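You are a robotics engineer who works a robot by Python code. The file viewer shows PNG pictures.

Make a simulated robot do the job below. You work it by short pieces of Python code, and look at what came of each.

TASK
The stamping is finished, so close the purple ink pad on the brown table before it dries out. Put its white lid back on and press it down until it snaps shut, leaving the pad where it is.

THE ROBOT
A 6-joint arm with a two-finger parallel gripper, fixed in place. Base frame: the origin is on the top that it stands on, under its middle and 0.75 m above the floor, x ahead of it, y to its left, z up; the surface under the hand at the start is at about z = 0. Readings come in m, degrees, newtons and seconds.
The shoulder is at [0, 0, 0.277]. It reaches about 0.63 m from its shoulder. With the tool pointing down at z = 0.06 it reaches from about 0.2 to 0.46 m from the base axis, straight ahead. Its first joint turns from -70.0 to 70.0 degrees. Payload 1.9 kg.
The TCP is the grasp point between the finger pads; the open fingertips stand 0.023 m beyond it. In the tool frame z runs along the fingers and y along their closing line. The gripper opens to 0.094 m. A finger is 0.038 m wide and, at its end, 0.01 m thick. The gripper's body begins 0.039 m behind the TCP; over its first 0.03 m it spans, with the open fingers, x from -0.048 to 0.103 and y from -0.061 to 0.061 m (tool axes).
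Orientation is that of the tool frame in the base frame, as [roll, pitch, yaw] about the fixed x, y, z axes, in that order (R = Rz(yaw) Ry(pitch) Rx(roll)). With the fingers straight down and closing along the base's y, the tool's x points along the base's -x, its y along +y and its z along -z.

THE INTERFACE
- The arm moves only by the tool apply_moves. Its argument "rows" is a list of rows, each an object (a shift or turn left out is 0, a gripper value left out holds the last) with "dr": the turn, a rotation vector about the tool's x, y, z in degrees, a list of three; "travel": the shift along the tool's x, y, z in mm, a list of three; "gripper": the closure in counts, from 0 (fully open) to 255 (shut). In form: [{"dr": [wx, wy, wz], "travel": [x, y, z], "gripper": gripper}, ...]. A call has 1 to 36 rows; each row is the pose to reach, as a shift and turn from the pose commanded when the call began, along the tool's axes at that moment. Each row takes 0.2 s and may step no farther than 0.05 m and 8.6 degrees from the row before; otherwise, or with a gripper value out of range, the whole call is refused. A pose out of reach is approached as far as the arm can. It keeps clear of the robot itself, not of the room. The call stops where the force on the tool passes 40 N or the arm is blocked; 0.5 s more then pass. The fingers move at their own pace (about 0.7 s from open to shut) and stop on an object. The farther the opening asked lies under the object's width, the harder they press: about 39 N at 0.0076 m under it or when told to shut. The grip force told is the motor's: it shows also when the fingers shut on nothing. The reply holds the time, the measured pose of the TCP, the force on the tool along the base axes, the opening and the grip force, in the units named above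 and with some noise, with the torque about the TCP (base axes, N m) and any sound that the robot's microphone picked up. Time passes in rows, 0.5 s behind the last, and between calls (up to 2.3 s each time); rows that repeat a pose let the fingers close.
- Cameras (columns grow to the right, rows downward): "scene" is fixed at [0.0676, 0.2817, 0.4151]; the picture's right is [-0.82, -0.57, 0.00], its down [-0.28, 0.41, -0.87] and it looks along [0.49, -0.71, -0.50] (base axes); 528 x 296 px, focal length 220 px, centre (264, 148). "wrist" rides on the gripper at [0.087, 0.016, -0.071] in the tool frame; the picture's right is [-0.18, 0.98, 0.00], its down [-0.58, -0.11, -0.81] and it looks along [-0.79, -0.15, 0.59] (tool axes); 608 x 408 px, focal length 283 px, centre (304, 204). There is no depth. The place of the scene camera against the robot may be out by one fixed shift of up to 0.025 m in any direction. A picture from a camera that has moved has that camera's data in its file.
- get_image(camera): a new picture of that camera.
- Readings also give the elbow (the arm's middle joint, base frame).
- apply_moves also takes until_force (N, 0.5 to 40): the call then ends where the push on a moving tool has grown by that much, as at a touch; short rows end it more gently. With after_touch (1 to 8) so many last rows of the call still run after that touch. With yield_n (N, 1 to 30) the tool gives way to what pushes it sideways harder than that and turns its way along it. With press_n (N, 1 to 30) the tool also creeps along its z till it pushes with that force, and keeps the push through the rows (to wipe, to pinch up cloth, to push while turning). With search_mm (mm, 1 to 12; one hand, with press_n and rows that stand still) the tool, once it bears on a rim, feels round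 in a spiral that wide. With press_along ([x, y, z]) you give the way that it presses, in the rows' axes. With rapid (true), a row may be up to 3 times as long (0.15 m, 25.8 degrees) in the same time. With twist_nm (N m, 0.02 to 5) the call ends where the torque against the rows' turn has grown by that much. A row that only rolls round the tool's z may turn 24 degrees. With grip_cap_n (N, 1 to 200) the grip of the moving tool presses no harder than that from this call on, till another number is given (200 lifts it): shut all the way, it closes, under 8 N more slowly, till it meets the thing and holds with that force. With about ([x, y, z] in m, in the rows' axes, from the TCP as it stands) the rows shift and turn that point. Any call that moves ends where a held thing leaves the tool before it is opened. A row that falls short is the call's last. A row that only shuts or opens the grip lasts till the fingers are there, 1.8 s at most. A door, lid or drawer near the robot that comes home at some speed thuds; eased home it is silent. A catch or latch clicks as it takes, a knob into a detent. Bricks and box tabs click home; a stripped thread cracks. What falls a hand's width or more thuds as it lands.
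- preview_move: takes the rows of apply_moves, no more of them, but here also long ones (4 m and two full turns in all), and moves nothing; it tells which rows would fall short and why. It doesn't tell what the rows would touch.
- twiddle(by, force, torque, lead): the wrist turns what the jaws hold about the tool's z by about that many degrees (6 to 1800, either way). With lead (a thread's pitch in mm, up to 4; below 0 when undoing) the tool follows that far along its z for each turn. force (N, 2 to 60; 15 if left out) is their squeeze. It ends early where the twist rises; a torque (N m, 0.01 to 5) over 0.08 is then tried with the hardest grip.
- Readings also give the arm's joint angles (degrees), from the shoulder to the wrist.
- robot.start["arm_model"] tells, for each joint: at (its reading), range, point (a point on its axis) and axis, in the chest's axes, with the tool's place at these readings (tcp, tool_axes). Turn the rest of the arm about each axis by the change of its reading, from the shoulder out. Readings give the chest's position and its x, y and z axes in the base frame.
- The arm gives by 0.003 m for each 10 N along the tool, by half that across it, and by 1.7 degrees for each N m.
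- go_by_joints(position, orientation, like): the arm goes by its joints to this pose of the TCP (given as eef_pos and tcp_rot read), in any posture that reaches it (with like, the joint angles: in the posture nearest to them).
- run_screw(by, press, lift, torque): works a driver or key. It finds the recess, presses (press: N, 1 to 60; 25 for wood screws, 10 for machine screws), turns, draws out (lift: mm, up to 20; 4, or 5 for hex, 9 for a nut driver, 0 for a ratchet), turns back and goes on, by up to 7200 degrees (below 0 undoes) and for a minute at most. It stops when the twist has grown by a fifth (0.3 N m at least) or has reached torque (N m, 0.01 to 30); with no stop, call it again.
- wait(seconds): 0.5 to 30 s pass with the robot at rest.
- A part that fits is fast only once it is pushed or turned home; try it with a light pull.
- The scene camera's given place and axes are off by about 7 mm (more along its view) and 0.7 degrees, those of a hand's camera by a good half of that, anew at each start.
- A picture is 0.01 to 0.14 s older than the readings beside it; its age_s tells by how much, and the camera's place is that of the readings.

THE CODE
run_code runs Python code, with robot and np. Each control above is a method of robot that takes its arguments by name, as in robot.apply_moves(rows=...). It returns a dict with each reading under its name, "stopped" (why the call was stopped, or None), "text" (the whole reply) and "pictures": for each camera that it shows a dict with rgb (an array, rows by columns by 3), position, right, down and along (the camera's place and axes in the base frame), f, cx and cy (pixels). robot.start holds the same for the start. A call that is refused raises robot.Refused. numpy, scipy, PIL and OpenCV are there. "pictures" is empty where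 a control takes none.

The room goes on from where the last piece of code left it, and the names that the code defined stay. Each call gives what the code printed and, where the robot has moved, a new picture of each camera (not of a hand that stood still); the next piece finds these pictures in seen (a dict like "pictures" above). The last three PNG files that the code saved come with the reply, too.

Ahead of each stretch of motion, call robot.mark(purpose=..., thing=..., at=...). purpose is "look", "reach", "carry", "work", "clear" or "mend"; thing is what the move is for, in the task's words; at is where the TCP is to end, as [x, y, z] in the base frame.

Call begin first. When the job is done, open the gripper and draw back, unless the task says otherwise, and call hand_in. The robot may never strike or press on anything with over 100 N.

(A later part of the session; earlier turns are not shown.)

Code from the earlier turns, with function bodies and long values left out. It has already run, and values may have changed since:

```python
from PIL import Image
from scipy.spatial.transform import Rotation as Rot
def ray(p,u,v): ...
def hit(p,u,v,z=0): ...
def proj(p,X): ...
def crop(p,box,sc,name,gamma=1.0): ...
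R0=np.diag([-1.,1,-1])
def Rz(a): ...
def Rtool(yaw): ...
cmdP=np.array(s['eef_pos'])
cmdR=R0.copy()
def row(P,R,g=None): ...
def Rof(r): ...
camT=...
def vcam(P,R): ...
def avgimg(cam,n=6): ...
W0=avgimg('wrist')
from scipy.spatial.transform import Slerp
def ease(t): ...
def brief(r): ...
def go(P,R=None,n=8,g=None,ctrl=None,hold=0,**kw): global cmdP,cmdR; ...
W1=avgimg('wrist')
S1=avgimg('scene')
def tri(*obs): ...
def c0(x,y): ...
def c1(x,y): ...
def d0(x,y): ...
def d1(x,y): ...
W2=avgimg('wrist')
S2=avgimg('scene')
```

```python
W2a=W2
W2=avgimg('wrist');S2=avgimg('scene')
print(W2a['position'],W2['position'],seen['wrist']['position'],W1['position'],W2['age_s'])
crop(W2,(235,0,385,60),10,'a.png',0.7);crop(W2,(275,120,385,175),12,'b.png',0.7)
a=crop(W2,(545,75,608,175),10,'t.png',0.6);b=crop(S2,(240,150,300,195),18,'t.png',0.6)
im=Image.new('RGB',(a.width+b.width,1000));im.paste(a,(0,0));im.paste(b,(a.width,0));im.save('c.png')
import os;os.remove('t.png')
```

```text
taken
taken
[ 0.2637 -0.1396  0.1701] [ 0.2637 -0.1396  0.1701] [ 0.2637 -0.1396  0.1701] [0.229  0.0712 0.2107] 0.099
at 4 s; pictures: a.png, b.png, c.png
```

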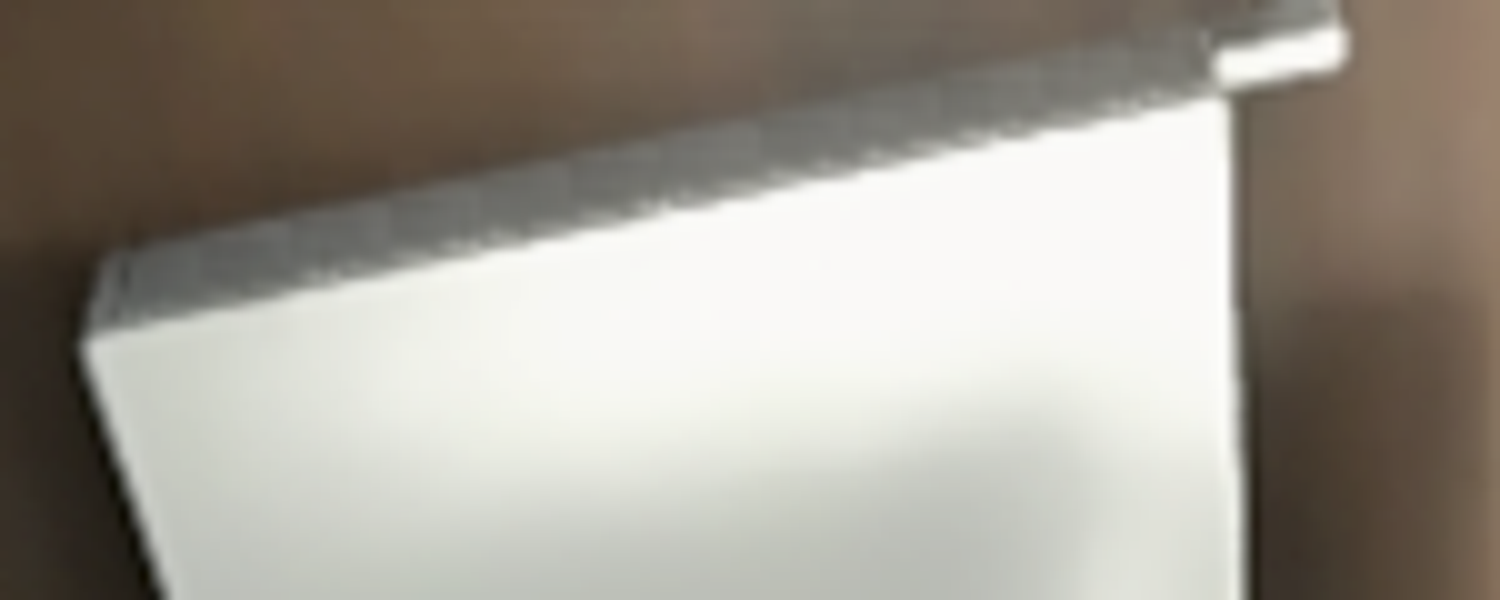

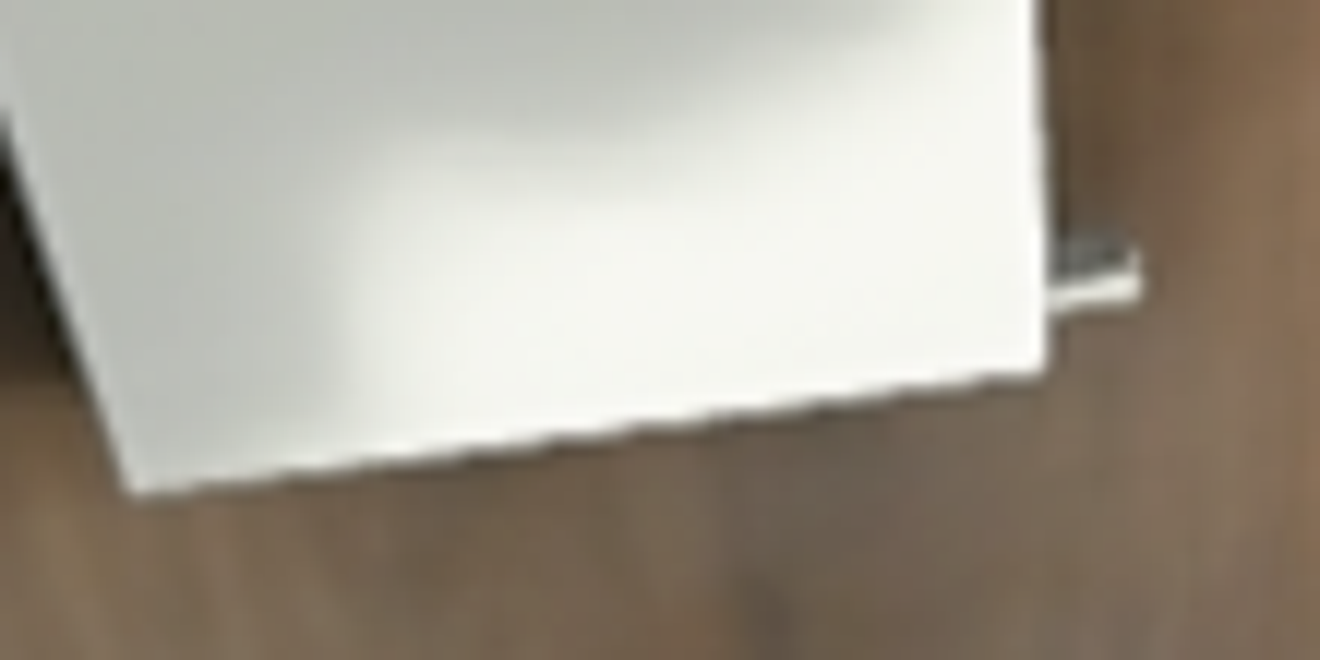

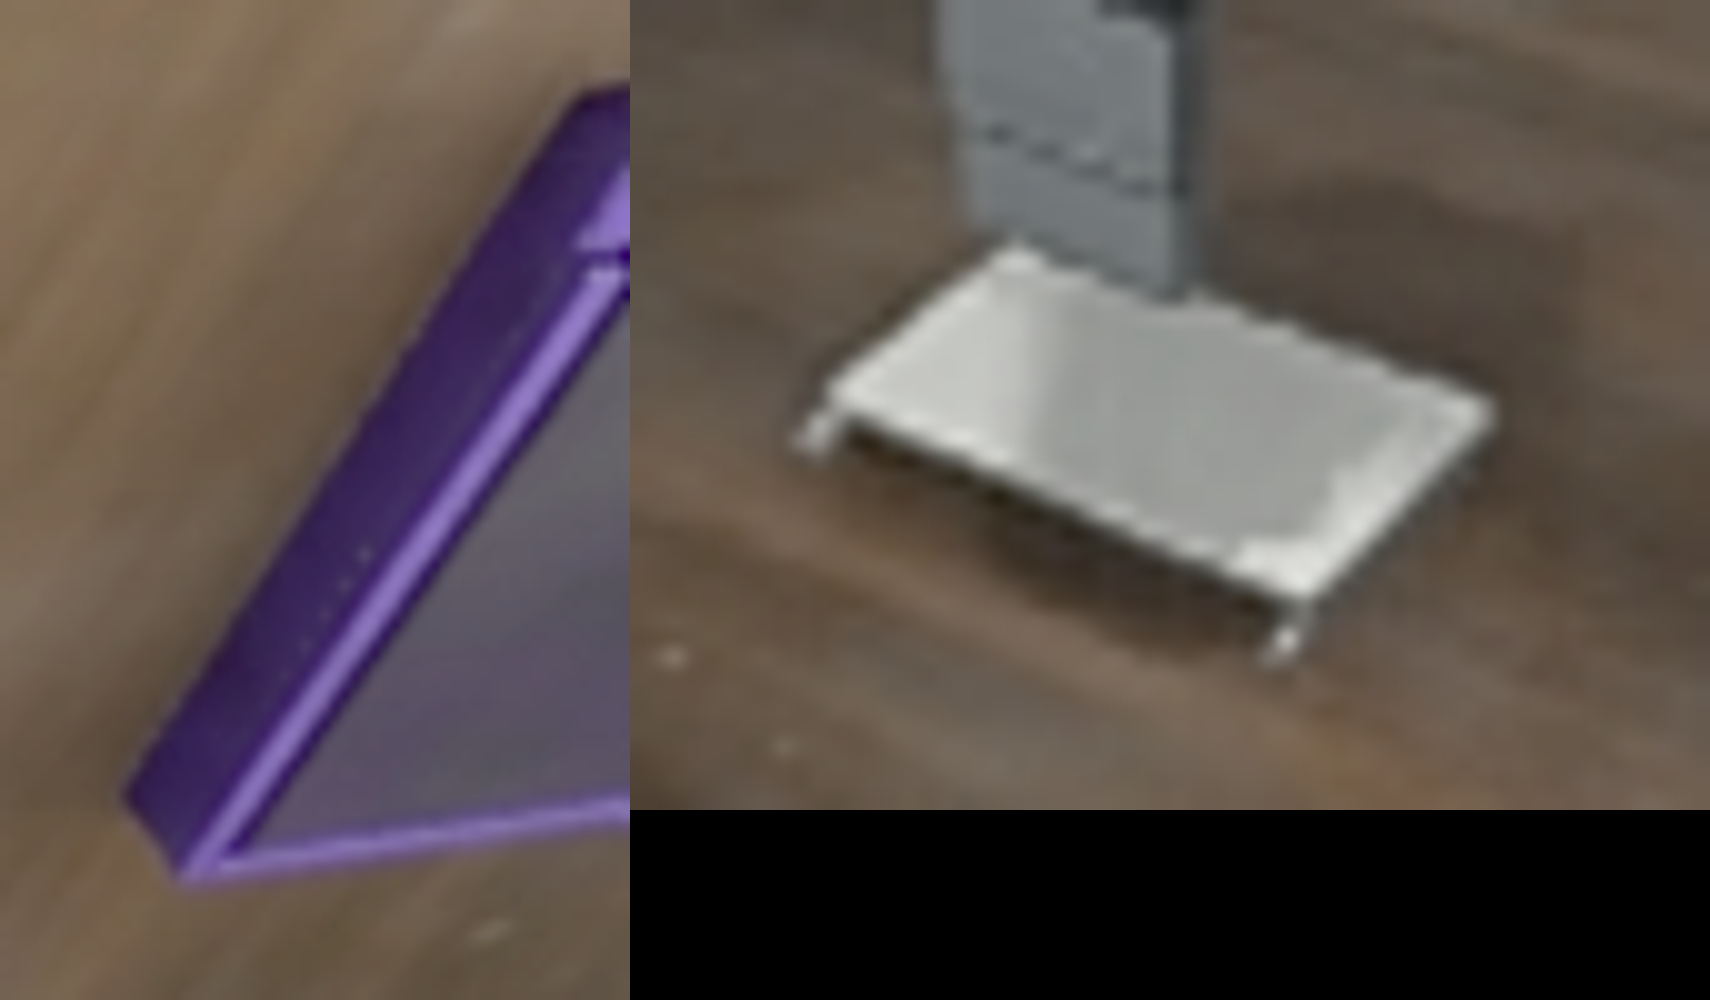

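```python
from scipy.optimize import least_squares
from scipy.ndimage import map_coordinates, gaussian_filter
def edgepts(p,a,b,n=20,w=2.0,sign=0,ch=None,t0=0.12,t1=0.88):
    im=p['rgb'].astype(float)
    g=im.mean(2) if ch is None else im@np.array(ch,float)
    a=np.array(a,float);b=np.array(b,float);d=(b-a)/np.linalg.norm(b-a);nn=np.array([-d[1],d[0]])
    out=[];ss=np.arange(-w,w+.01,0.1)
    for t in np.linspace(t0,t1,n):
        c=a+(b-a)*t
        pr=0
        for k in (-1,0,1):
            q=c+k*d+ss[:,None]*nn
            pr=pr+map_coordinates(g,[q[:,1]-.5+.5*nn[1],q[:,0]-.5+.5*nn[0]],order=1)-map_coordinates(g,[q[:,1]-.5-.5*nn[1],q[:,0]-.5-.5*nn[0]],order=1)
        pr=np.abs(pr) if sign==0 else pr*sign
        wt=np.clip(pr-0.5*pr.max(),0,None)
        if wt.sum()>0: out.append(c+nn*(wt@ss)/wt.sum())
    return np.array(out)
def fitline(P):
    c=P.mean(0);u,sv,vt=np.linalg.svd(P-c);n=vt[1];return np.r_[n,-n@c],np.std((P-c)@n)
def isect(l1,l2):
    x=np.cross(l1,l2);return x[:2]/x[2]
def quad(p,C,**kw):
    L=[fitline(edgepts(p,C[i],C[(i+1)%4],**kw)) for i in range(4)]
    print('rms',[round(l[1],2) for l in L])
    return np.array([isect(L[i-1][0],L[i][0]) for i in range(4)])
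q2=quad(W2,[(243,34),(358,9.2),(362.2,151),(285.7,161.5)]);print(q2.round(2))
lAB=fitline(edgepts(W1,d1(70,266)[1:],d1(655,157)[1:]))[0];lBC=fitline(edgepts(W1,d1(655,157)[1:],d1(1250,820)[1:]))[0];lCD=fitline(edgepts(W1,d1(1160,897)[1:],d1(840,940)[1:]))[0];lDA=fitline(edgepts(W1,d1(840,940)[1:],d1(70,266)[1:]))[0]
q1=np.array([isect(lDA,lAB),isect(lAB,lBC),isect(lBC,lCD),isect(lCD,lDA)]);print(q1.round(2))
obs=[]
for i,n in enumerate('ABCD'): obs+=[(n,1,*q1[i]),(n,2,*q2[i])]
obs+=[('A',0,*d0(160,343)[1:]),('B',0,*d0(645,268)[1:])]
for n,a,b in [('r1',(188,412),(215,472)),('r2',(922,287),(1110,308)),('r3',(1012,592),(1108,694)),('r4',(352,697),(338,820)),('l1',(170,350),(200,398)),('l2',(908,225),(1104,232)),('b1',(183,318),(203,360)),('b2',(895,192),(1088,187))]:
    obs+=[(n,0,*c0(*a)[1:]),(n,1,*c1(*b)[1:])]
obs+=[('r4',2,545+18.0,75+88.4),('r1',2,545+59.0,75+26.8),('b1',2,545+57.8,75+9.3)]
obs+=[('Ab',2,235+10.7,25.2),('Ab',1,*d1(132,203)[1:]),('Ab',0,*d0(205,290)[1:])]
views=[W0,W1,W2]
names=sorted({o[0] for o in obs})
def adj(p,w,dp=np.zeros(3),df=0):
    M=np.c_[p['right'],p['down'],p['along']]@Rot.from_rotvec(w).as_matrix()
    q=dict(p);q.update(right=M[:,0],down=M[:,1],along=M[:,2],position=p['position']+dp,f=p['f']*(1+df));return q
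X0=np.array([tri(*[(views[o[1]],o[2],o[3]) for o in obs if o[0]==n])[0] for n in names])
for usef in (1e-5,0.03):
  def res(x):
    w=x[:3];dp=x[3:12].reshape(3,3);X=x[14:].reshape(-1,3)
    V=[adj(v,w,dp[i],x[12]) for i,v in enumerate(views)]
    r=[]
    for o in obs:
        uv=proj(V[o[1]],X[names.index(o[0])])[0]-[304,204]
        uv=uv*(1+x[13]*(uv@uv)/283**2)+[304,204]
        r.append((uv-o[2:])/0.4)
    return np.r_[np.ravel(r),w/np.radians(0.5),dp.ravel()/0.0006,x[12]/usef,x[13]/usef]
  f=least_squares(res,np.r_[np.zeros(14),X0.ravel()],x_scale=1e-3)
  print('cost',f.cost,np.degrees(f.x[:3]).round(2),(f.x[3:12]*1000).round(1),f.x[12:14])
  for n,X in zip(names,f.x[14:].reshape(-1,3)):print(n,X.round(4))
```

```text
rms [np.float64(0.06), np.float64(0.14), np.float64(0.09), np.float64(0.02)]
[[243.05  33.95]
 [357.7    9.24]
 [362.35 150.82]
 [285.6  161.35]]
[[ 17.2  109.56]
 [ 81.88  97.2 ]
 [154.62 177.25]
 [103.37 184.12]]
cost 7.44088634386579 [ 0.12 -0.23  0.36] [-0.2 -0.7  0.1  0.5  1.  -0.4 -0.3 -0.3  0.3] [3.08644223e-09 5.14779511e-08]
A [ 0.3222 -0.1834  0.0108]
Ab [ 0.3221 -0.183   0.001 ]
B [ 0.3231 -0.1239  0.0095]
C [ 0.4184 -0.1244  0.0101]
D [ 0.4166 -0.1841  0.0114]
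b1 [0.3985 0.0292 0.0017]
b2 [0.3945 0.1181 0.0017]
l1 [0.399  0.0286 0.0067]
l2 [0.3977 0.1191 0.0046]
r1 [0.4054 0.0288 0.0107]
r2 [0.4044 0.1195 0.008 ]
r3 [0.4588 0.1219 0.0106]
r4 [0.4618 0.0316 0.0118]
cost 5.878678986650277 [ 0.12 -0.42  0.31] [-0.2 -0.5  0.1  0.3  0.7 -0.3 -0.1 -0.2  0.2] [0.00098157 0.00612339]
A [ 0.3224 -0.1838  0.0111]
Ab [ 0.3223 -0.1834  0.0015]
B [ 0.3232 -0.1245  0.0099]
C [ 0.4178 -0.1252  0.0107]
D [ 0.416  -0.1845  0.012 ]
b1 [0.3996 0.0277 0.0007]
b2 [0.3949 0.1169 0.0012]
l1 [0.3992 0.0273 0.0065]
l2 [0.398  0.1179 0.0041]
r1 [0.4065 0.0273 0.0097]
r2 [0.4048 0.1183 0.0075]
r3 [0.4592 0.1206 0.0102]
r4 [0.4626 0.03   0.0109]
at 4 s; pictures: none, as the robot has not moved
```

```python
wfit=np.radians([0.12,-0.25,0.35])
camT['position']=np.array([0.0865,0.0163,-0.071])
cT=dict(camT,f=W0['f'],cx=304,cy=204)
cTa=adj(cT,wfit)
im=np.mean([W0['rgb'],W1['rgb'],W2['rgb']],0)
tips=np.array([[0.019,-0.047,0.023],[-0.019,-0.047,0.023],[0.019,-0.057,0.023],[0.019,0.047,0.023],[-0.019,0.047,0.023],[0.019,0.057,0.023]])
print(proj(cT,tips).round(1),proj(cTa,tips).round(1))
from PIL import ImageDraw
def over(p,box,sc,name,pts=None,lines=None,gamma=0.6):
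    im=crop(p,box,sc,name,gamma);d=ImageDraw.Draw(im)
    T=lambda q:((q[0]-box[0])*sc,(q[1]-box[1])*sc)
    for q in (pts if pts is not None else []):
        x,y=T(q);d.ellipse([x-3,y-3,x+3,y+3],outline=(255,0,0))
    for L,col in (lines or []): d.line([T(q) for q in L],fill=col,width=1)
    im.save(name)
over(W1,(110,120,240,270),8,'a.png',proj(cTa,tips),gamma=0.5);over(W2,(400,85,530,245),8,'b.png',proj(cTa,tips),gamma=0.5)
```

```text
[[185.1 133.4]
 [222.6 189.7]
 [163.4 136.8]
 [419.2  96. ]
 [408.2 166.6]
 [447.8  91.5]] [[186.2 134.9]
 [223.8 190.8]
 [164.6 138.5]
 [419.9  95.8]
 [409.3 166.5]
 [448.6  91. ]]
at 4 s; pictures: a.png, b.png
```

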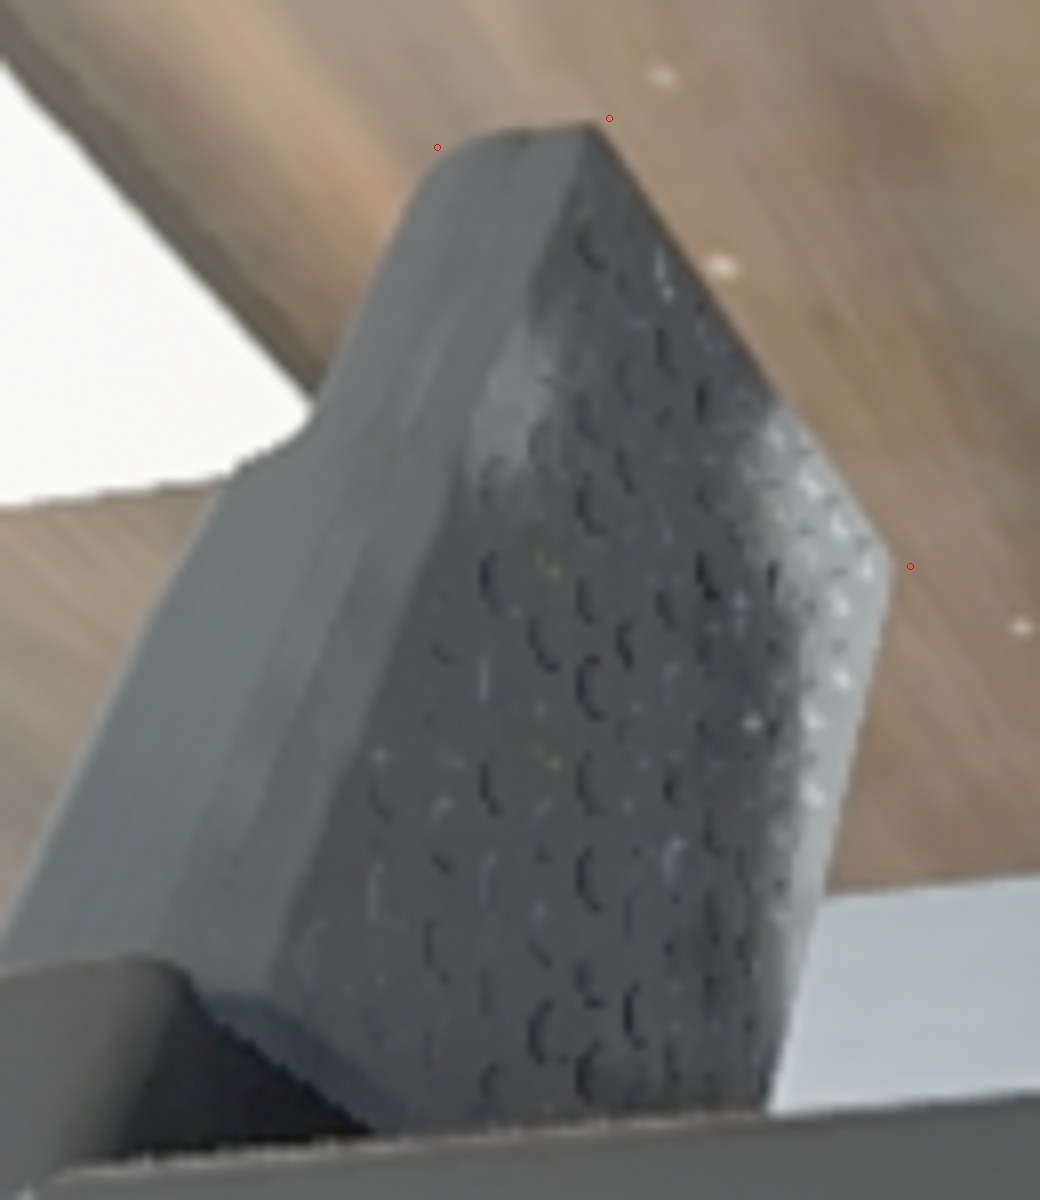

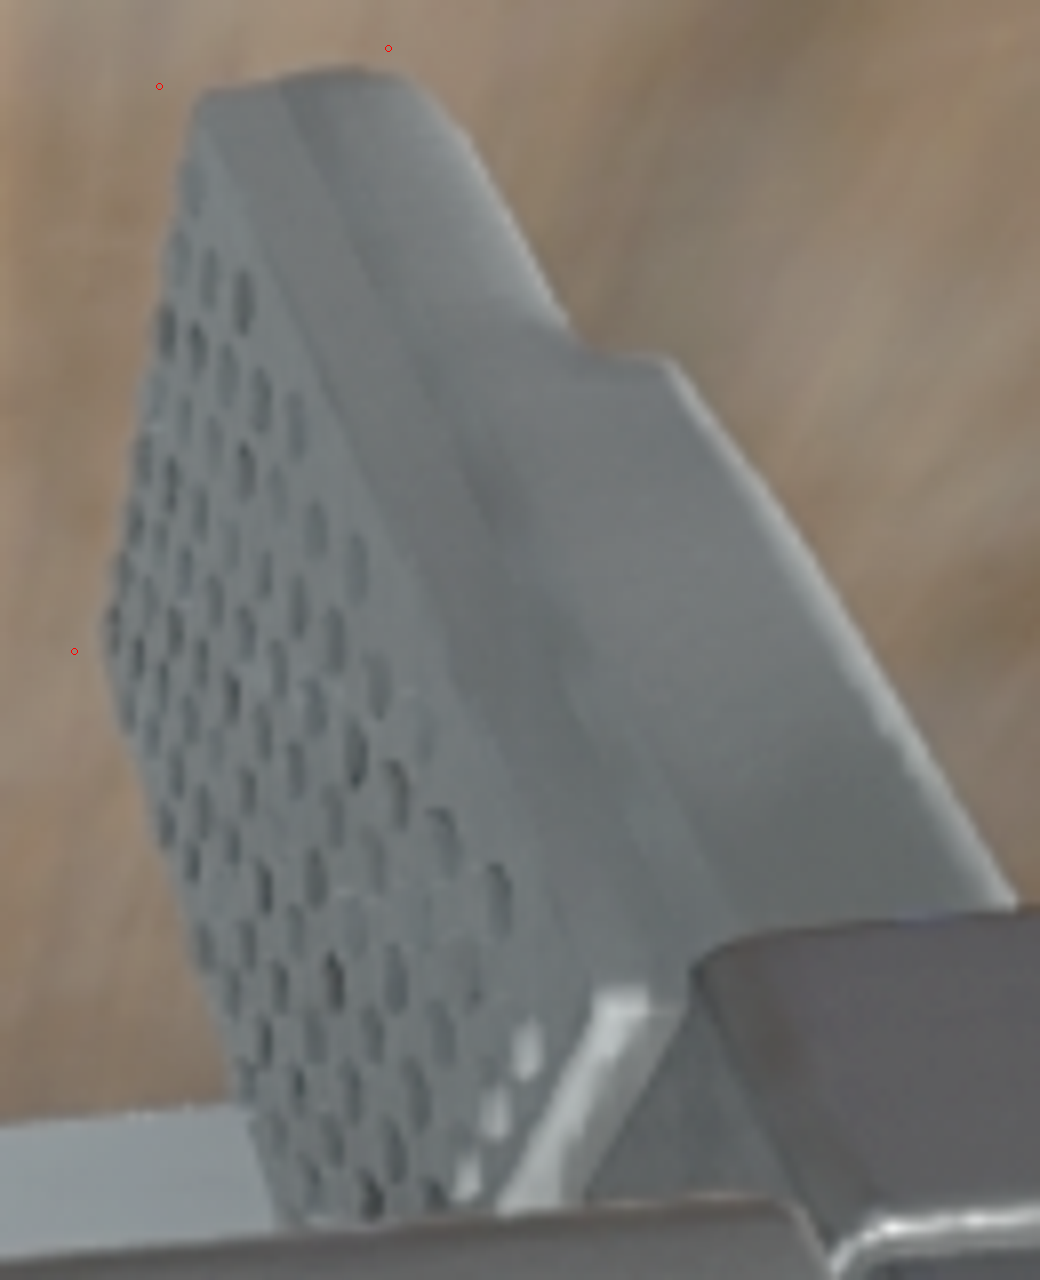

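```python
fo=np.array([(183.75,135.0),(221.6,190),(424.75,96.6),(412.4,165)])
def res(x):
    c=adj(cT,x[3:6],x[:3]);hw=0.019+x[6];hy=0.047+x[7]
    T=np.array([[hw,-hy,0.023],[-hw,-hy,0.023],[hw,hy,0.023],[-hw,hy,0.023]])
    return np.r_[((proj(c,T)-fo)/0.6).ravel(),x[:3]/0.003,(x[3:6]-wfit)/np.radians(0.2),x[6]/0.0007,x[7]/0.0004]
f=least_squares(res,np.zeros(8),x_scale=1e-3);print(f.x[:3]*1000,np.degrees(f.x[3:6]),f.x[6:]*1000,f.fun.round(1))
dcam=f.x[:3]
V=[adj(v,wfit,R0@dcam) for v in views]
for z in (0.008,0.009,0.010,0.011):
    Q=np.array([hit(V[2],*q,z) for q in q2]);print(z,Q.mean(0).round(4),np.linalg.norm(Q-np.roll(Q,-1,0),axis=1).round(4),[round(np.degrees(np.arctan2(*(Q[(i+1)%4]-Q[i])[1::-1])),2) for i in range(4)])
```

```text
[-1.93578675 -0.69652904  2.17119325] [ 0.03505523 -0.16413101  0.20718145] [-0.81777228  0.24348463] [ 0.7  0.5 -0.5  0.1 -0.7 -1.   0.5  0.7 -0.6 -0.2  0.7 -0.4  0.4 -0.7
 -1.2  0.6]
0.008 [ 0.3723 -0.1546  0.008 ] [0.0595 0.0953 0.0599 0.095 ] [np.float64(89.8), np.float64(-0.29), np.float64(-90.48), np.float64(179.49)]
0.009 [ 0.3717 -0.1545  0.009 ] [0.0591 0.0947 0.0595 0.0945] [np.float64(89.8), np.float64(-0.29), np.float64(-90.48), np.float64(179.49)]
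0.01 [ 0.371  -0.1544  0.01  ] [0.0588 0.0941 0.0591 0.0939] [np.float64(89.8), np.float64(-0.29), np.float64(-90.48), np.float64(179.49)]
0.011 [ 0.3703 -0.1543  0.011 ] [0.0584 0.0935 0.0587 0.0933] [np.float64(89.8), np.float64(-0.29), np.float64(-90.48), np.float64(179.49)]
at 4 s; pictures: none, as the robot has not moved
```

```python
robot.mark(purpose='reach',thing='white lid',at=[0.3715,-0.1545,0.027])
r=go([0.372,-0.1557,0.028],Rtool(-0.35),n=8,g=38,ctrl=[[0.372,-0.1557,0.075]],hold=2)
W3=avgimg('wrist');S3=avgimg('scene');r3=r
crop(W3,(100,0,560,260),3,'a.png',0.8);crop(S3,(235,140,305,200),16,'b.png',0.6)
```

```text
time_s: 6.5
eef_pos: [0.3717, -0.1571, 0.0271]
tcp_rot: [179.9, -0.2, 179.5]
force: [0.1, -0.2, -0.1]
mean force: [-0.36, 0.27, -0.09]
wrist_torque: [0.01, -0.05, 0.0]
grip_width: 0.08
grip_force: 0.1
joint angles: [22.8, 72.3, 0.0, 67.0, -12.3, 47.4, -34.7]
elbow: [0.2318, -0.0981, 0.3298]
joints allow a turn about the tool's z of: [200.0, -130.0]
chest position: [0.0001, 0.0013, 0.2777]
chest axes: [[1.0, 0.0, 0.0], [0.0, 1.0, 0.0], [0.0, 0.0, 1.0]]
taken
taken
at 7 s; pictures: scene, wrist, a.png, b.png
```

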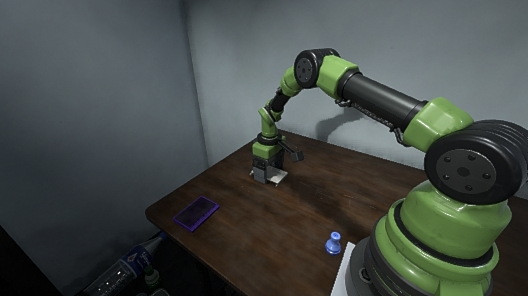

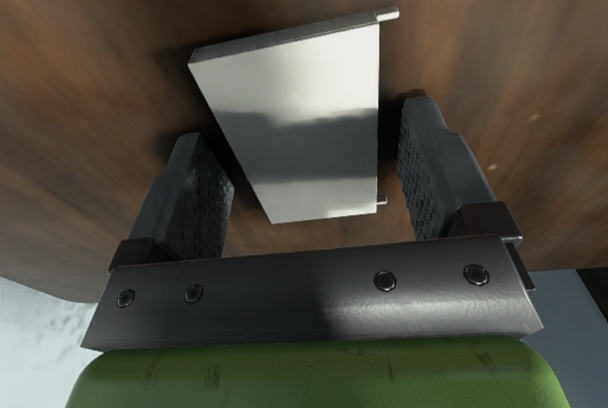

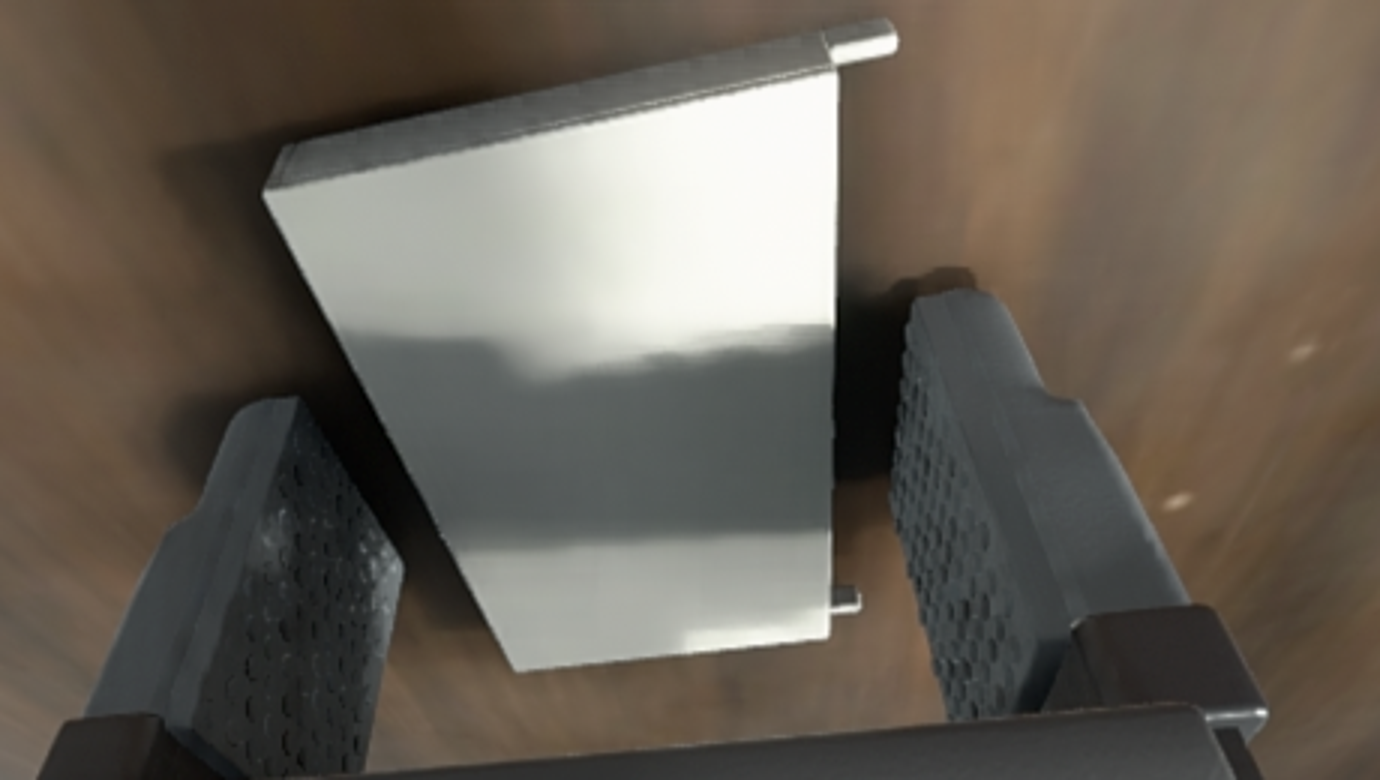

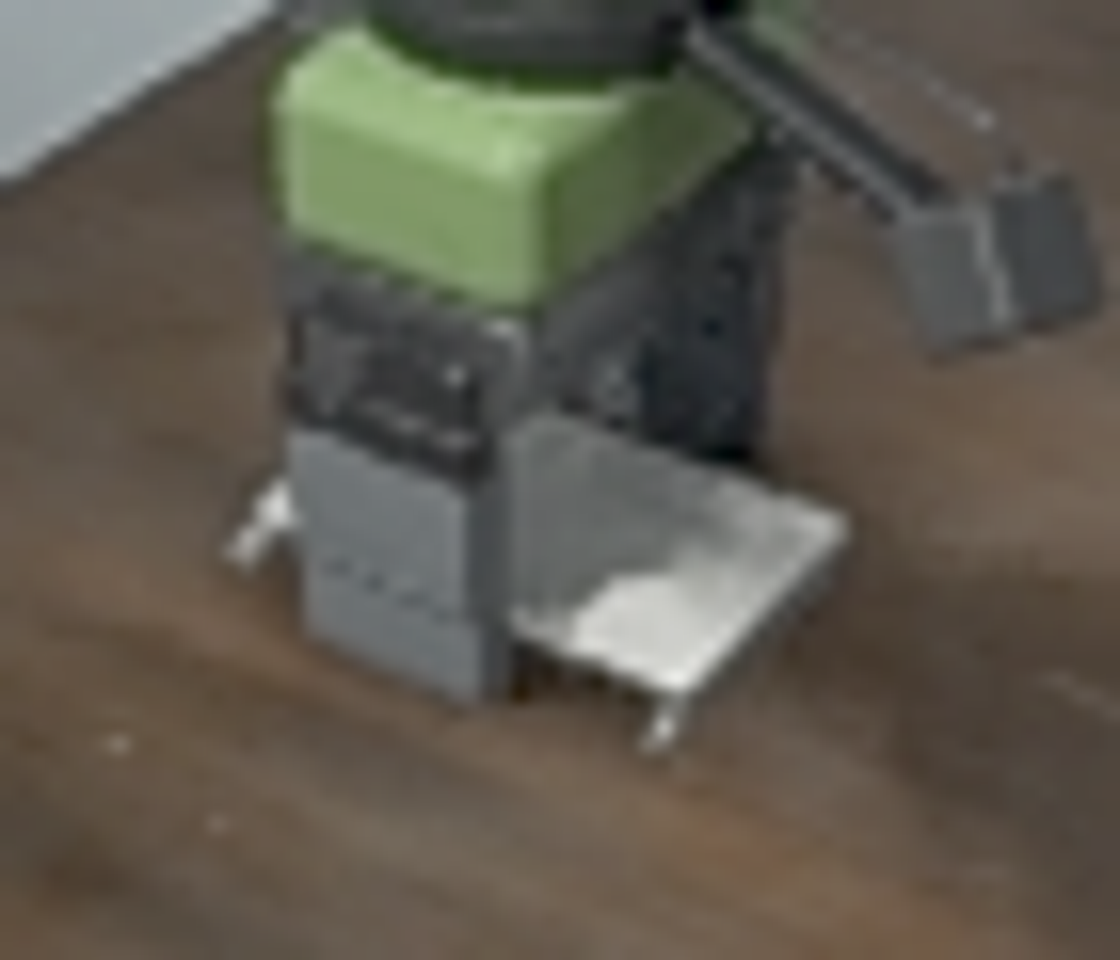

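```python
q3=quad(W3,[(100+263/3,194/3),(100+838/3,68/3),(100+830/3,637/3),(100+516/3,672/3)]);print(q3.round(2))
V2=adj(W2,wfit,R0@dcam);V3=adj(W3,wfit,R0@dcam);V1=adj(W1,wfit,R0@dcam)
for i in range(4): print(tri((V2,*q2[i]),(V3,*q3[i])),tri((V1,*q1[i]),(V2,*q2[i]),(V3,*q3[i])))
print('Ab',tri((V2,245.7,25.2),(V3,100+283/3,147/3)))
print('spots',tri((V1,110+722/8,120+265/8),(V3,100+1178/3,501/3)),tri((V1,110+662/8,120+76/8),(V3,100+1302/3,352/3)))
crop(W3,(350,0,410,45),16,'a.png',0.9);crop(W3,(175,35,235,80),16,'b.png',0.7);crop(W3,(350,180,410,225),16,'c.png',0.7)
```

```text
rms [np.float64(0.11), np.float64(0.18), np.float64(0.1), np.float64(0.13)]
[[187.12  64.59]
 [379.53  23.55]
 [376.63 212.72]
 [271.48 224.02]]
(array([ 0.3264, -0.186 ,  0.001 ]), [[-0.7, -1.6], [1.5, 2.4]]) (array([ 0.3226, -0.1825,  0.0106]), [[0.6, -0.2], [0.7, -2.6], [-2.0, 4.5]])
(array([ 0.3284, -0.1228, -0.0036]), [[1.0, -1.8], [-1.7, 2.9]]) (array([ 0.3236, -0.1244,  0.0089]), [[-0.2, -0.5], [0.2, -2.1], [-0.5, 5.0]])
(array([ 0.4259, -0.124 ,  0.002 ]), [[0.5, -0.1], [-0.6, 0.1]]) (array([ 0.4187, -0.125 ,  0.0085]), [[0.4, -0.8], [0.0, -1.0], [-0.5, 2.8]])
(array([ 0.4256, -0.1866,  0.0018]), [[-0.1, -0.1], [0.2, 0.0]]) (array([ 0.4169, -0.1841,  0.0096]), [[0.7, -0.8], [-0.0, -1.2], [-0.9, 3.1]])
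Ab (array([ 0.3258, -0.1854, -0.0083]), [[-0.6, -1.6], [1.3, 2.4]])
spots (array([ 0.4035, -0.0679, -0.0007]), [[0.0, -1.2], [-0.3, 2.4]]) (array([ 0.3753, -0.0608, -0.0008]), [[-0.1, -1.1], [-0.4, 2.6]])
at 7 s; pictures: a.png, b.png, c.png
```

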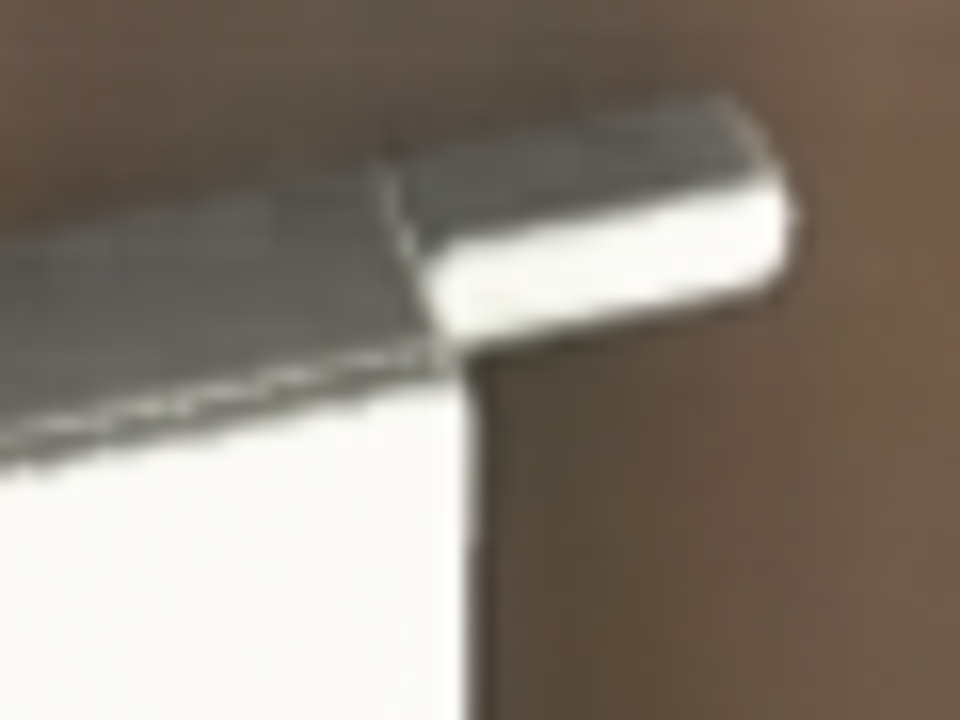

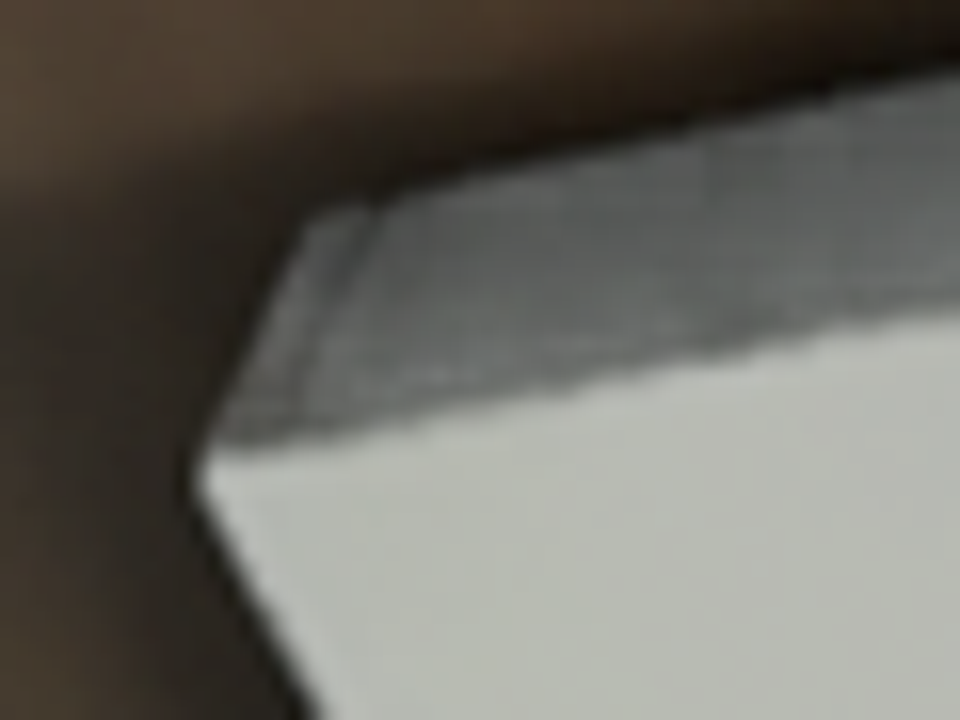

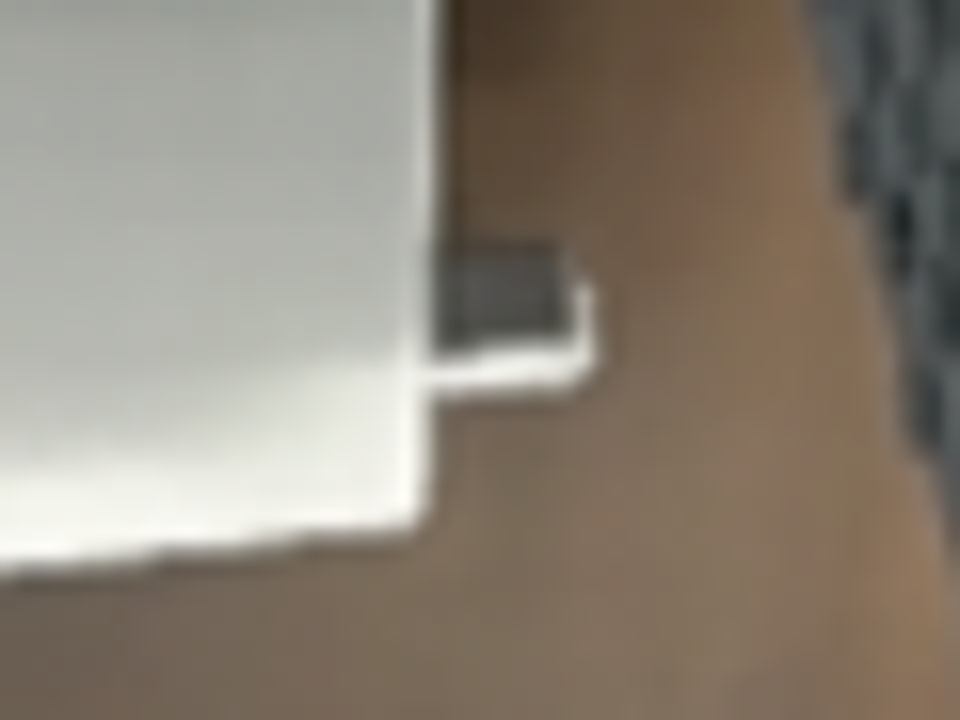

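```python
obs2=[o for o in obs]+[(n,3,*q3[i]) for i,n in enumerate('ABCD')]+[('Ab',3,175+312/16,35+210/16),('Bb',3,350+375/16,160/16)]
obs2+=[('s1',1,110+722/8,120+265/8),('s1',3,100+1178/3,501/3),('s2',1,110+662/8,120+76/8),('s2',3,100+1302/3,352/3)]
views=[W0,W1,W2,W3]
def blob(p,u,v,w=3):
    g=p['rgb'].astype(float).mean(2);g=gaussian_filter(g,0.7)-gaussian_filter(g,4)
    u=int(u);v=int(v);a=g[v-w:v+w+1,u-w:u+w+1];a=np.clip(a-0.5*a.max(),0,None)
    yy,xx=np.mgrid[v-w:v+w+1,u-w:u+w+1];return (a*xx).sum()/a.sum()+.5,(a*yy).sum()/a.sum()+.5
obs2+=[('s2',2,*blob(W2,464,74))]
def model(m):
    lx,ly,la,L,Wd,H,px,py,pa,PL,PW,PH,LW,LH,zt,s1x,s1y,s2x,s2y=m
    D={}
    Rl=Rz(np.degrees(la));c=np.array([lx,ly,zt])
    for n,v in dict(A=(-L/2,-Wd/2,H),B=(-L/2,Wd/2,H),C=(L/2,Wd/2,H),D=(L/2,-Wd/2,H),Ab=(-L/2,-Wd/2,0),Bb=(-L/2,Wd/2,0)).items(): D[n]=c+Rl@np.array(v)
    Rp=Rz(np.degrees(pa));c=np.array([px,py,zt])
    for n,v in dict(r1=(-PW/2,-PL/2,PH),r2=(-PW/2,PL/2,PH),r3=(PW/2,PL/2,PH),r4=(PW/2,-PL/2,PH),l1=(-PW/2-LW,-PL/2,LH),l2=(-PW/2-LW,PL/2,LH),b1=(-PW/2-LW,-PL/2,0),b2=(-PW/2-LW,PL/2,0),b4=(PW/2,-PL/2,0),b3=(PW/2,PL/2,0)).items(): D[n]=c+Rp@np.array(v)
    D['s1']=np.array([s1x,s1y,zt]);D['s2']=np.array([s2x,s2y,zt])
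    return D
obs2+=[('b4',2,545+12.2,75+80),('l1',2,545+62.5,75+16.0)]
m0=np.array([0.3715,-0.1545,0,0.095,0.0595,0.0095,0.434,0.075,0.03,0.0905,0.0555,0.01,0.0065,0.006,0,0.4035,-0.068,0.375,-0.061])
mn='lx,ly,la,L,Wd,H,px,py,pa,PL,PW,PH,LW,LH,zt,s1x,s1y,s2x,s2y'.split(',')
Mcam=np.c_[camT['right'],camT['down'],camT['along']]
def Rview(p): return np.c_[p['right'],p['down'],p['along']]@np.linalg.inv(Mcam)
def BA(views,obs,kp=1e-5):
    nv=len(views)
    def cams(x):
        return [adj(v,x[19:22]+x[26+6*i+3:26+6*i+6],Rview(v)@x[22:25]+x[26+6*i:26+6*i+3]) for i,v in enumerate(views)]
    def res(x):
        D=model(x[:19]);V=cams(x);r=[]
        for o in obs:
            uv=proj(V[o[1]],D[o[0]])[0]-[304,204];uv=uv*(1+x[25]*(uv@uv)/283**2)+[304,204]
            r.append((uv-o[2:])/0.4)
        e=x[26:].reshape(-1,6)
        return np.r_[np.ravel(r),x[19:22]/np.radians(0.4),(x[22:25]-dcam)/0.001,x[25]/kp,e[:,:3].ravel()/0.0007,e[:,3:].ravel()/np.radians(0.1),x[14]/0.001]
    f=least_squares(res,np.r_[m0,np.zeros(7+6*nv)],x_scale=1e-3)
    x=f.x;print('cost',round(f.cost,1),{n:round(float(v*1000),1) for n,v in zip(mn,x)});print('yaws',np.degrees(x[[2,8]]),'w',np.degrees(x[19:22]).round(2),'dcam',(x[22:25]*1000).round(1),'k',x[25])
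    e=x[26:].reshape(-1,6);print(np.c_[e[:,:3]*1000,np.degrees(e[:,3:])].round(2))
    return x,cams(x),f
x,V,f=BA(views,obs2);x_,V_,f_=BA(views,obs2,0.03)
print([(o[0],o[1],(f.fun[2*i:2*i+2]*.4).round(1).tolist()) for i,o in enumerate(obs2)])
print(W3['position'],Rof(r3).T@(W3['position']-r3['eef_pos']))
```

```text
cost 46.9 {'lx': 370.5, 'ly': -154.6, 'la': -3.4, 'L': 94.8, 'Wd': 59.6, 'H': 10.1, 'px': 431.7, 'py': 75.1, 'pa': 49.8, 'PL': 90.0, 'PW': 56.4, 'PH': 9.2, 'LW': 6.9, 'LH': 6.2, 'zt': -1.4, 's1x': 403.8, 's1y': -67.1, 's2x': 375.5, 's2y': -59.9}
yaws [-0.19355302  2.85484822] w [ 0.56 -0.24  0.04] dcam [-1.9 -0.7  0.8] k 9.510460518732899e-08
[[ 0.11 -0.48 -0.09  0.01 -0.04  0.01]
 [-0.19  0.79 -0.62  0.05  0.15  0.01]
 [-0.36  0.17 -0.05 -0.01 -0.06 -0.01]
 [ 0.44 -0.48  1.45 -0.01 -0.07 -0.02]]
cost 45.2 {'lx': 370.3, 'ly': -154.4, 'la': -3.1, 'L': 94.5, 'Wd': 59.5, 'H': 10.1, 'px': 431.6, 'py': 74.8, 'pa': 49.9, 'PL': 90.1, 'PW': 56.2, 'PH': 9.1, 'LW': 6.9, 'LH': 6.1, 'zt': -1.5, 's1x': 403.5, 's1y': -67.3, 's2x': 375.4, 's2y': -60.1}
yaws [-0.17846593  2.85666103] w [ 0.62 -0.26  0.05] dcam [-1.9 -0.7  0.7] k 0.0036774805348032775
[[ 0.15 -0.55  0.06 -0.01 -0.06  0.02]
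 [-0.19  0.72 -0.49  0.05  0.1   0.04]
 [-0.39  0.21 -0.14 -0.   -0.02 -0.02]
 [ 0.43 -0.38  1.29 -0.   -0.05 -0.04]]
[('A', 1, [0.6, -0.1]), ('A', 2, [0.0, -0.4]), ('B', 1, [-0.8, 0.1]), ('B', 2, [0.2, 0.1]), ('C', 1, [-1.0, 0.2]), ('C', 2, [0.1, 0.1]), ('D', 1, [0.3, 0.2]), ('D', 2, [0.2, 0.1]), ('A', 0, [0.4, 0.2]), ('B', 0, [-0.7, 0.2]), ('r1', 0, [0.4, 0.1]), ('r1', 1, [0.3, -0.1]), ('r2', 0, [-0.5, 0.1]), ('r2', 1, [-0.0, -0.3]), ('r3', 0, [-0.1, -0.2]), ('r3', 1, [-0.4, 0.0]), ('r4', 0, [0.1, -0.5]), ('r4', 1, [0.1, -0.6]), ('l1', 0, [0.3, 0.5]), ('l1', 1, [0.0, 0.4]), ('l2', 0, [-0.4, 0.2]), ('l2', 1, [0.0, -0.4]), ('b1', 0, [-0.3, 0.1]), ('b1', 1, [-0.1, 0.2]), ('b2', 0, [0.6, -0.2]), ('b2', 1, [0.5, 0.2]), ('r4', 2, [-0.0, -0.0]), ('r1', 2, [0.6, 0.5]), ('b1', 2, [-1.0, 0.3]), ('Ab', 2, [-0.2, 0.3]), ('Ab', 1, [0.4, -0.3]), ('Ab', 0, [0.2, -0.5]), ('A', 3, [-0.4, -0.7]), ('B', 3, [-0.1, 0.2]), ('C', 3, [-0.0, -0.0]), ('D', 3, [0.1, -0.1]), ('Ab', 3, [-0.2, 0.8]), ('Bb', 3, [0.8, -0.0]), ('s1', 1, [0.1, 0.1]), ('s1', 3, [-0.0, -0.1]), ('s2', 1, [0.3, 0.1]), ('s2', 3, [-0.1, -0.1]), ('s2', 2, [0.0, -0.1]), ('b4', 2, [-0.4, 0.3]), ('l1', 2, [0.5, -1.0])]
[ 0.2839 -0.1376  0.0971] [ 0.08821063  0.01885468 -0.06965971]
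at 7 s; pictures: none, as the robot has not moved
```

```python
r=go(cmdP+[0,0,-0.0008],n=1,g=255,hold=5,grip_cap_n=22)
W4=avgimg('wrist');r4=r
crop(W4,(100,0,560,260),3,'a.png',0.8)
```

```text
time_s: 8.9
eef_pos: [0.3714, -0.1555, 0.0254]
tcp_rot: [179.9, -0.2, 179.5]
force: [-0.8, 0.6, -0.6]
mean force: [-0.18, 0.0, 0.08]
wrist_torque: [0.02, 0.01, -0.03]
grip_width: 0.0583
grip_force: 19.3
joint angles: [22.8, 72.6, 0.0, 66.9, -12.3, 47.4, -34.7]
elbow: [0.2317, -0.0964, 0.33]
joints allow a turn about the tool's z of: [200.0, -130.0]
chest position: [0.0001, 0.0013, 0.2777]
chest axes: [[1.0, 0.0, 0.0], [0.0, 1.0, 0.0], [0.0, 0.0, 1.0]]
taken
at 9 s; pictures: scene, wrist, a.png
```

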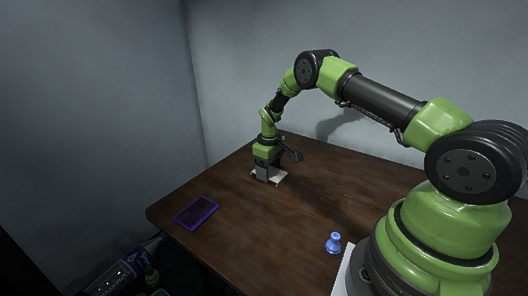

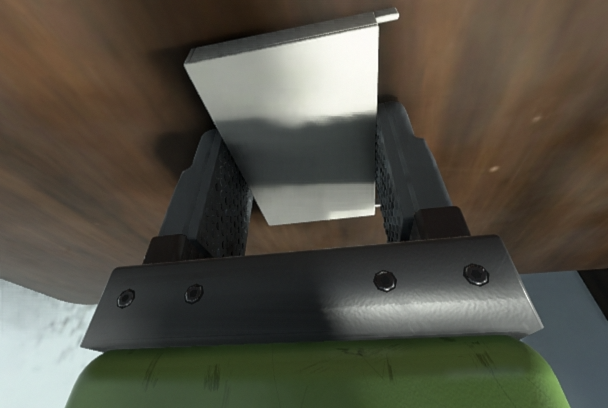

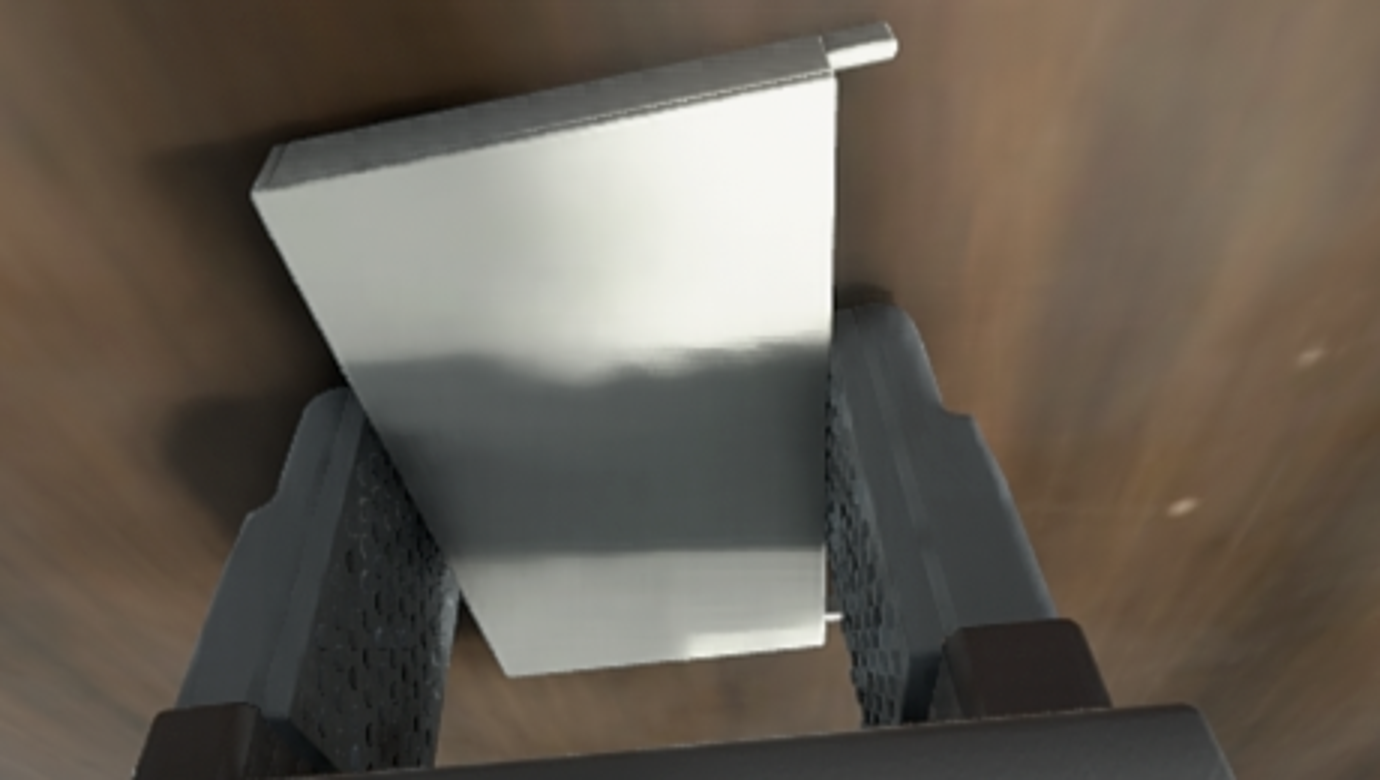

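```python
q4=quad(W4,[(100+251/3,194/3),(100+835/3,75/3),(100+824/3,644/3),(100+506/3,678/3)]);print(q4.round(2))
cTa=adj(cT,x[19:22],x[22:25])
Dm=model(x[:19])
def padlines(c,D,col):
    P=lambda ns:proj(c,np.array([D[n] for n in ns]))
    return [(P(['r1','r2','r3','r4','r1']),col),(P(['l1','l2','b2','b1','l1']),col),(P(['b1','b4','r4']),col)]
Ls=[]
for P,col in (([0.432,0.075,0.042],'red'),([0.395,0.055,0.058],'yellow'),([0.405,0.05,0.05],'cyan')):
    c=adj(vcam(P,Rtool(92.9)),x[19:22],Rtool(92.9)@x[22:25]);Ls+=padlines(c,Dm,col)
over(W4,(0,0,608,300),2,'a.png',lines=Ls,gamma=0.8)
def lidpose(q,c=None,L=0.0948,Wd=0.0596):
    c=c or cTa
    B=np.array([[L/2,-Wd/2,0],[L/2,Wd/2,0],[-L/2,Wd/2,0],[-L/2,-Wd/2,0]])
    f=least_squares(lambda p:(proj(c,B@Rot.from_rotvec(p[3:]).as_matrix().T+p[:3])-q).ravel(),[0,0,0.018,0,0,0],x_scale=1e-3)
    print('lid in tool mm',(f.x[:3]*1000).round(2),'deg',np.degrees(f.x[3:]).round(2),f.fun.round(2));return f.x
lidpose(q3);lp=lidpose(q4)
```

```text
rms [np.float64(0.14), np.float64(0.54), np.float64(0.11), np.float64(0.19)]
[[183.09  64.97]
 [378.66  25.43]
 [375.17 215.04]
 [269.3  225.79]]
lid in tool mm [-0.03  0.66 18.79] deg [ 0.28 -0.09 -0.27] [-0.1  -0.23 -0.02  0.21  0.03 -0.2   0.19  0.22]
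lid in tool mm [ 0.52 -0.14 17.15] deg [-0.05 -0.03  0.05] [-0.03 -0.06 -0.    0.05 -0.   -0.05  0.06  0.06]
at 9 s; pictures: a.png
```

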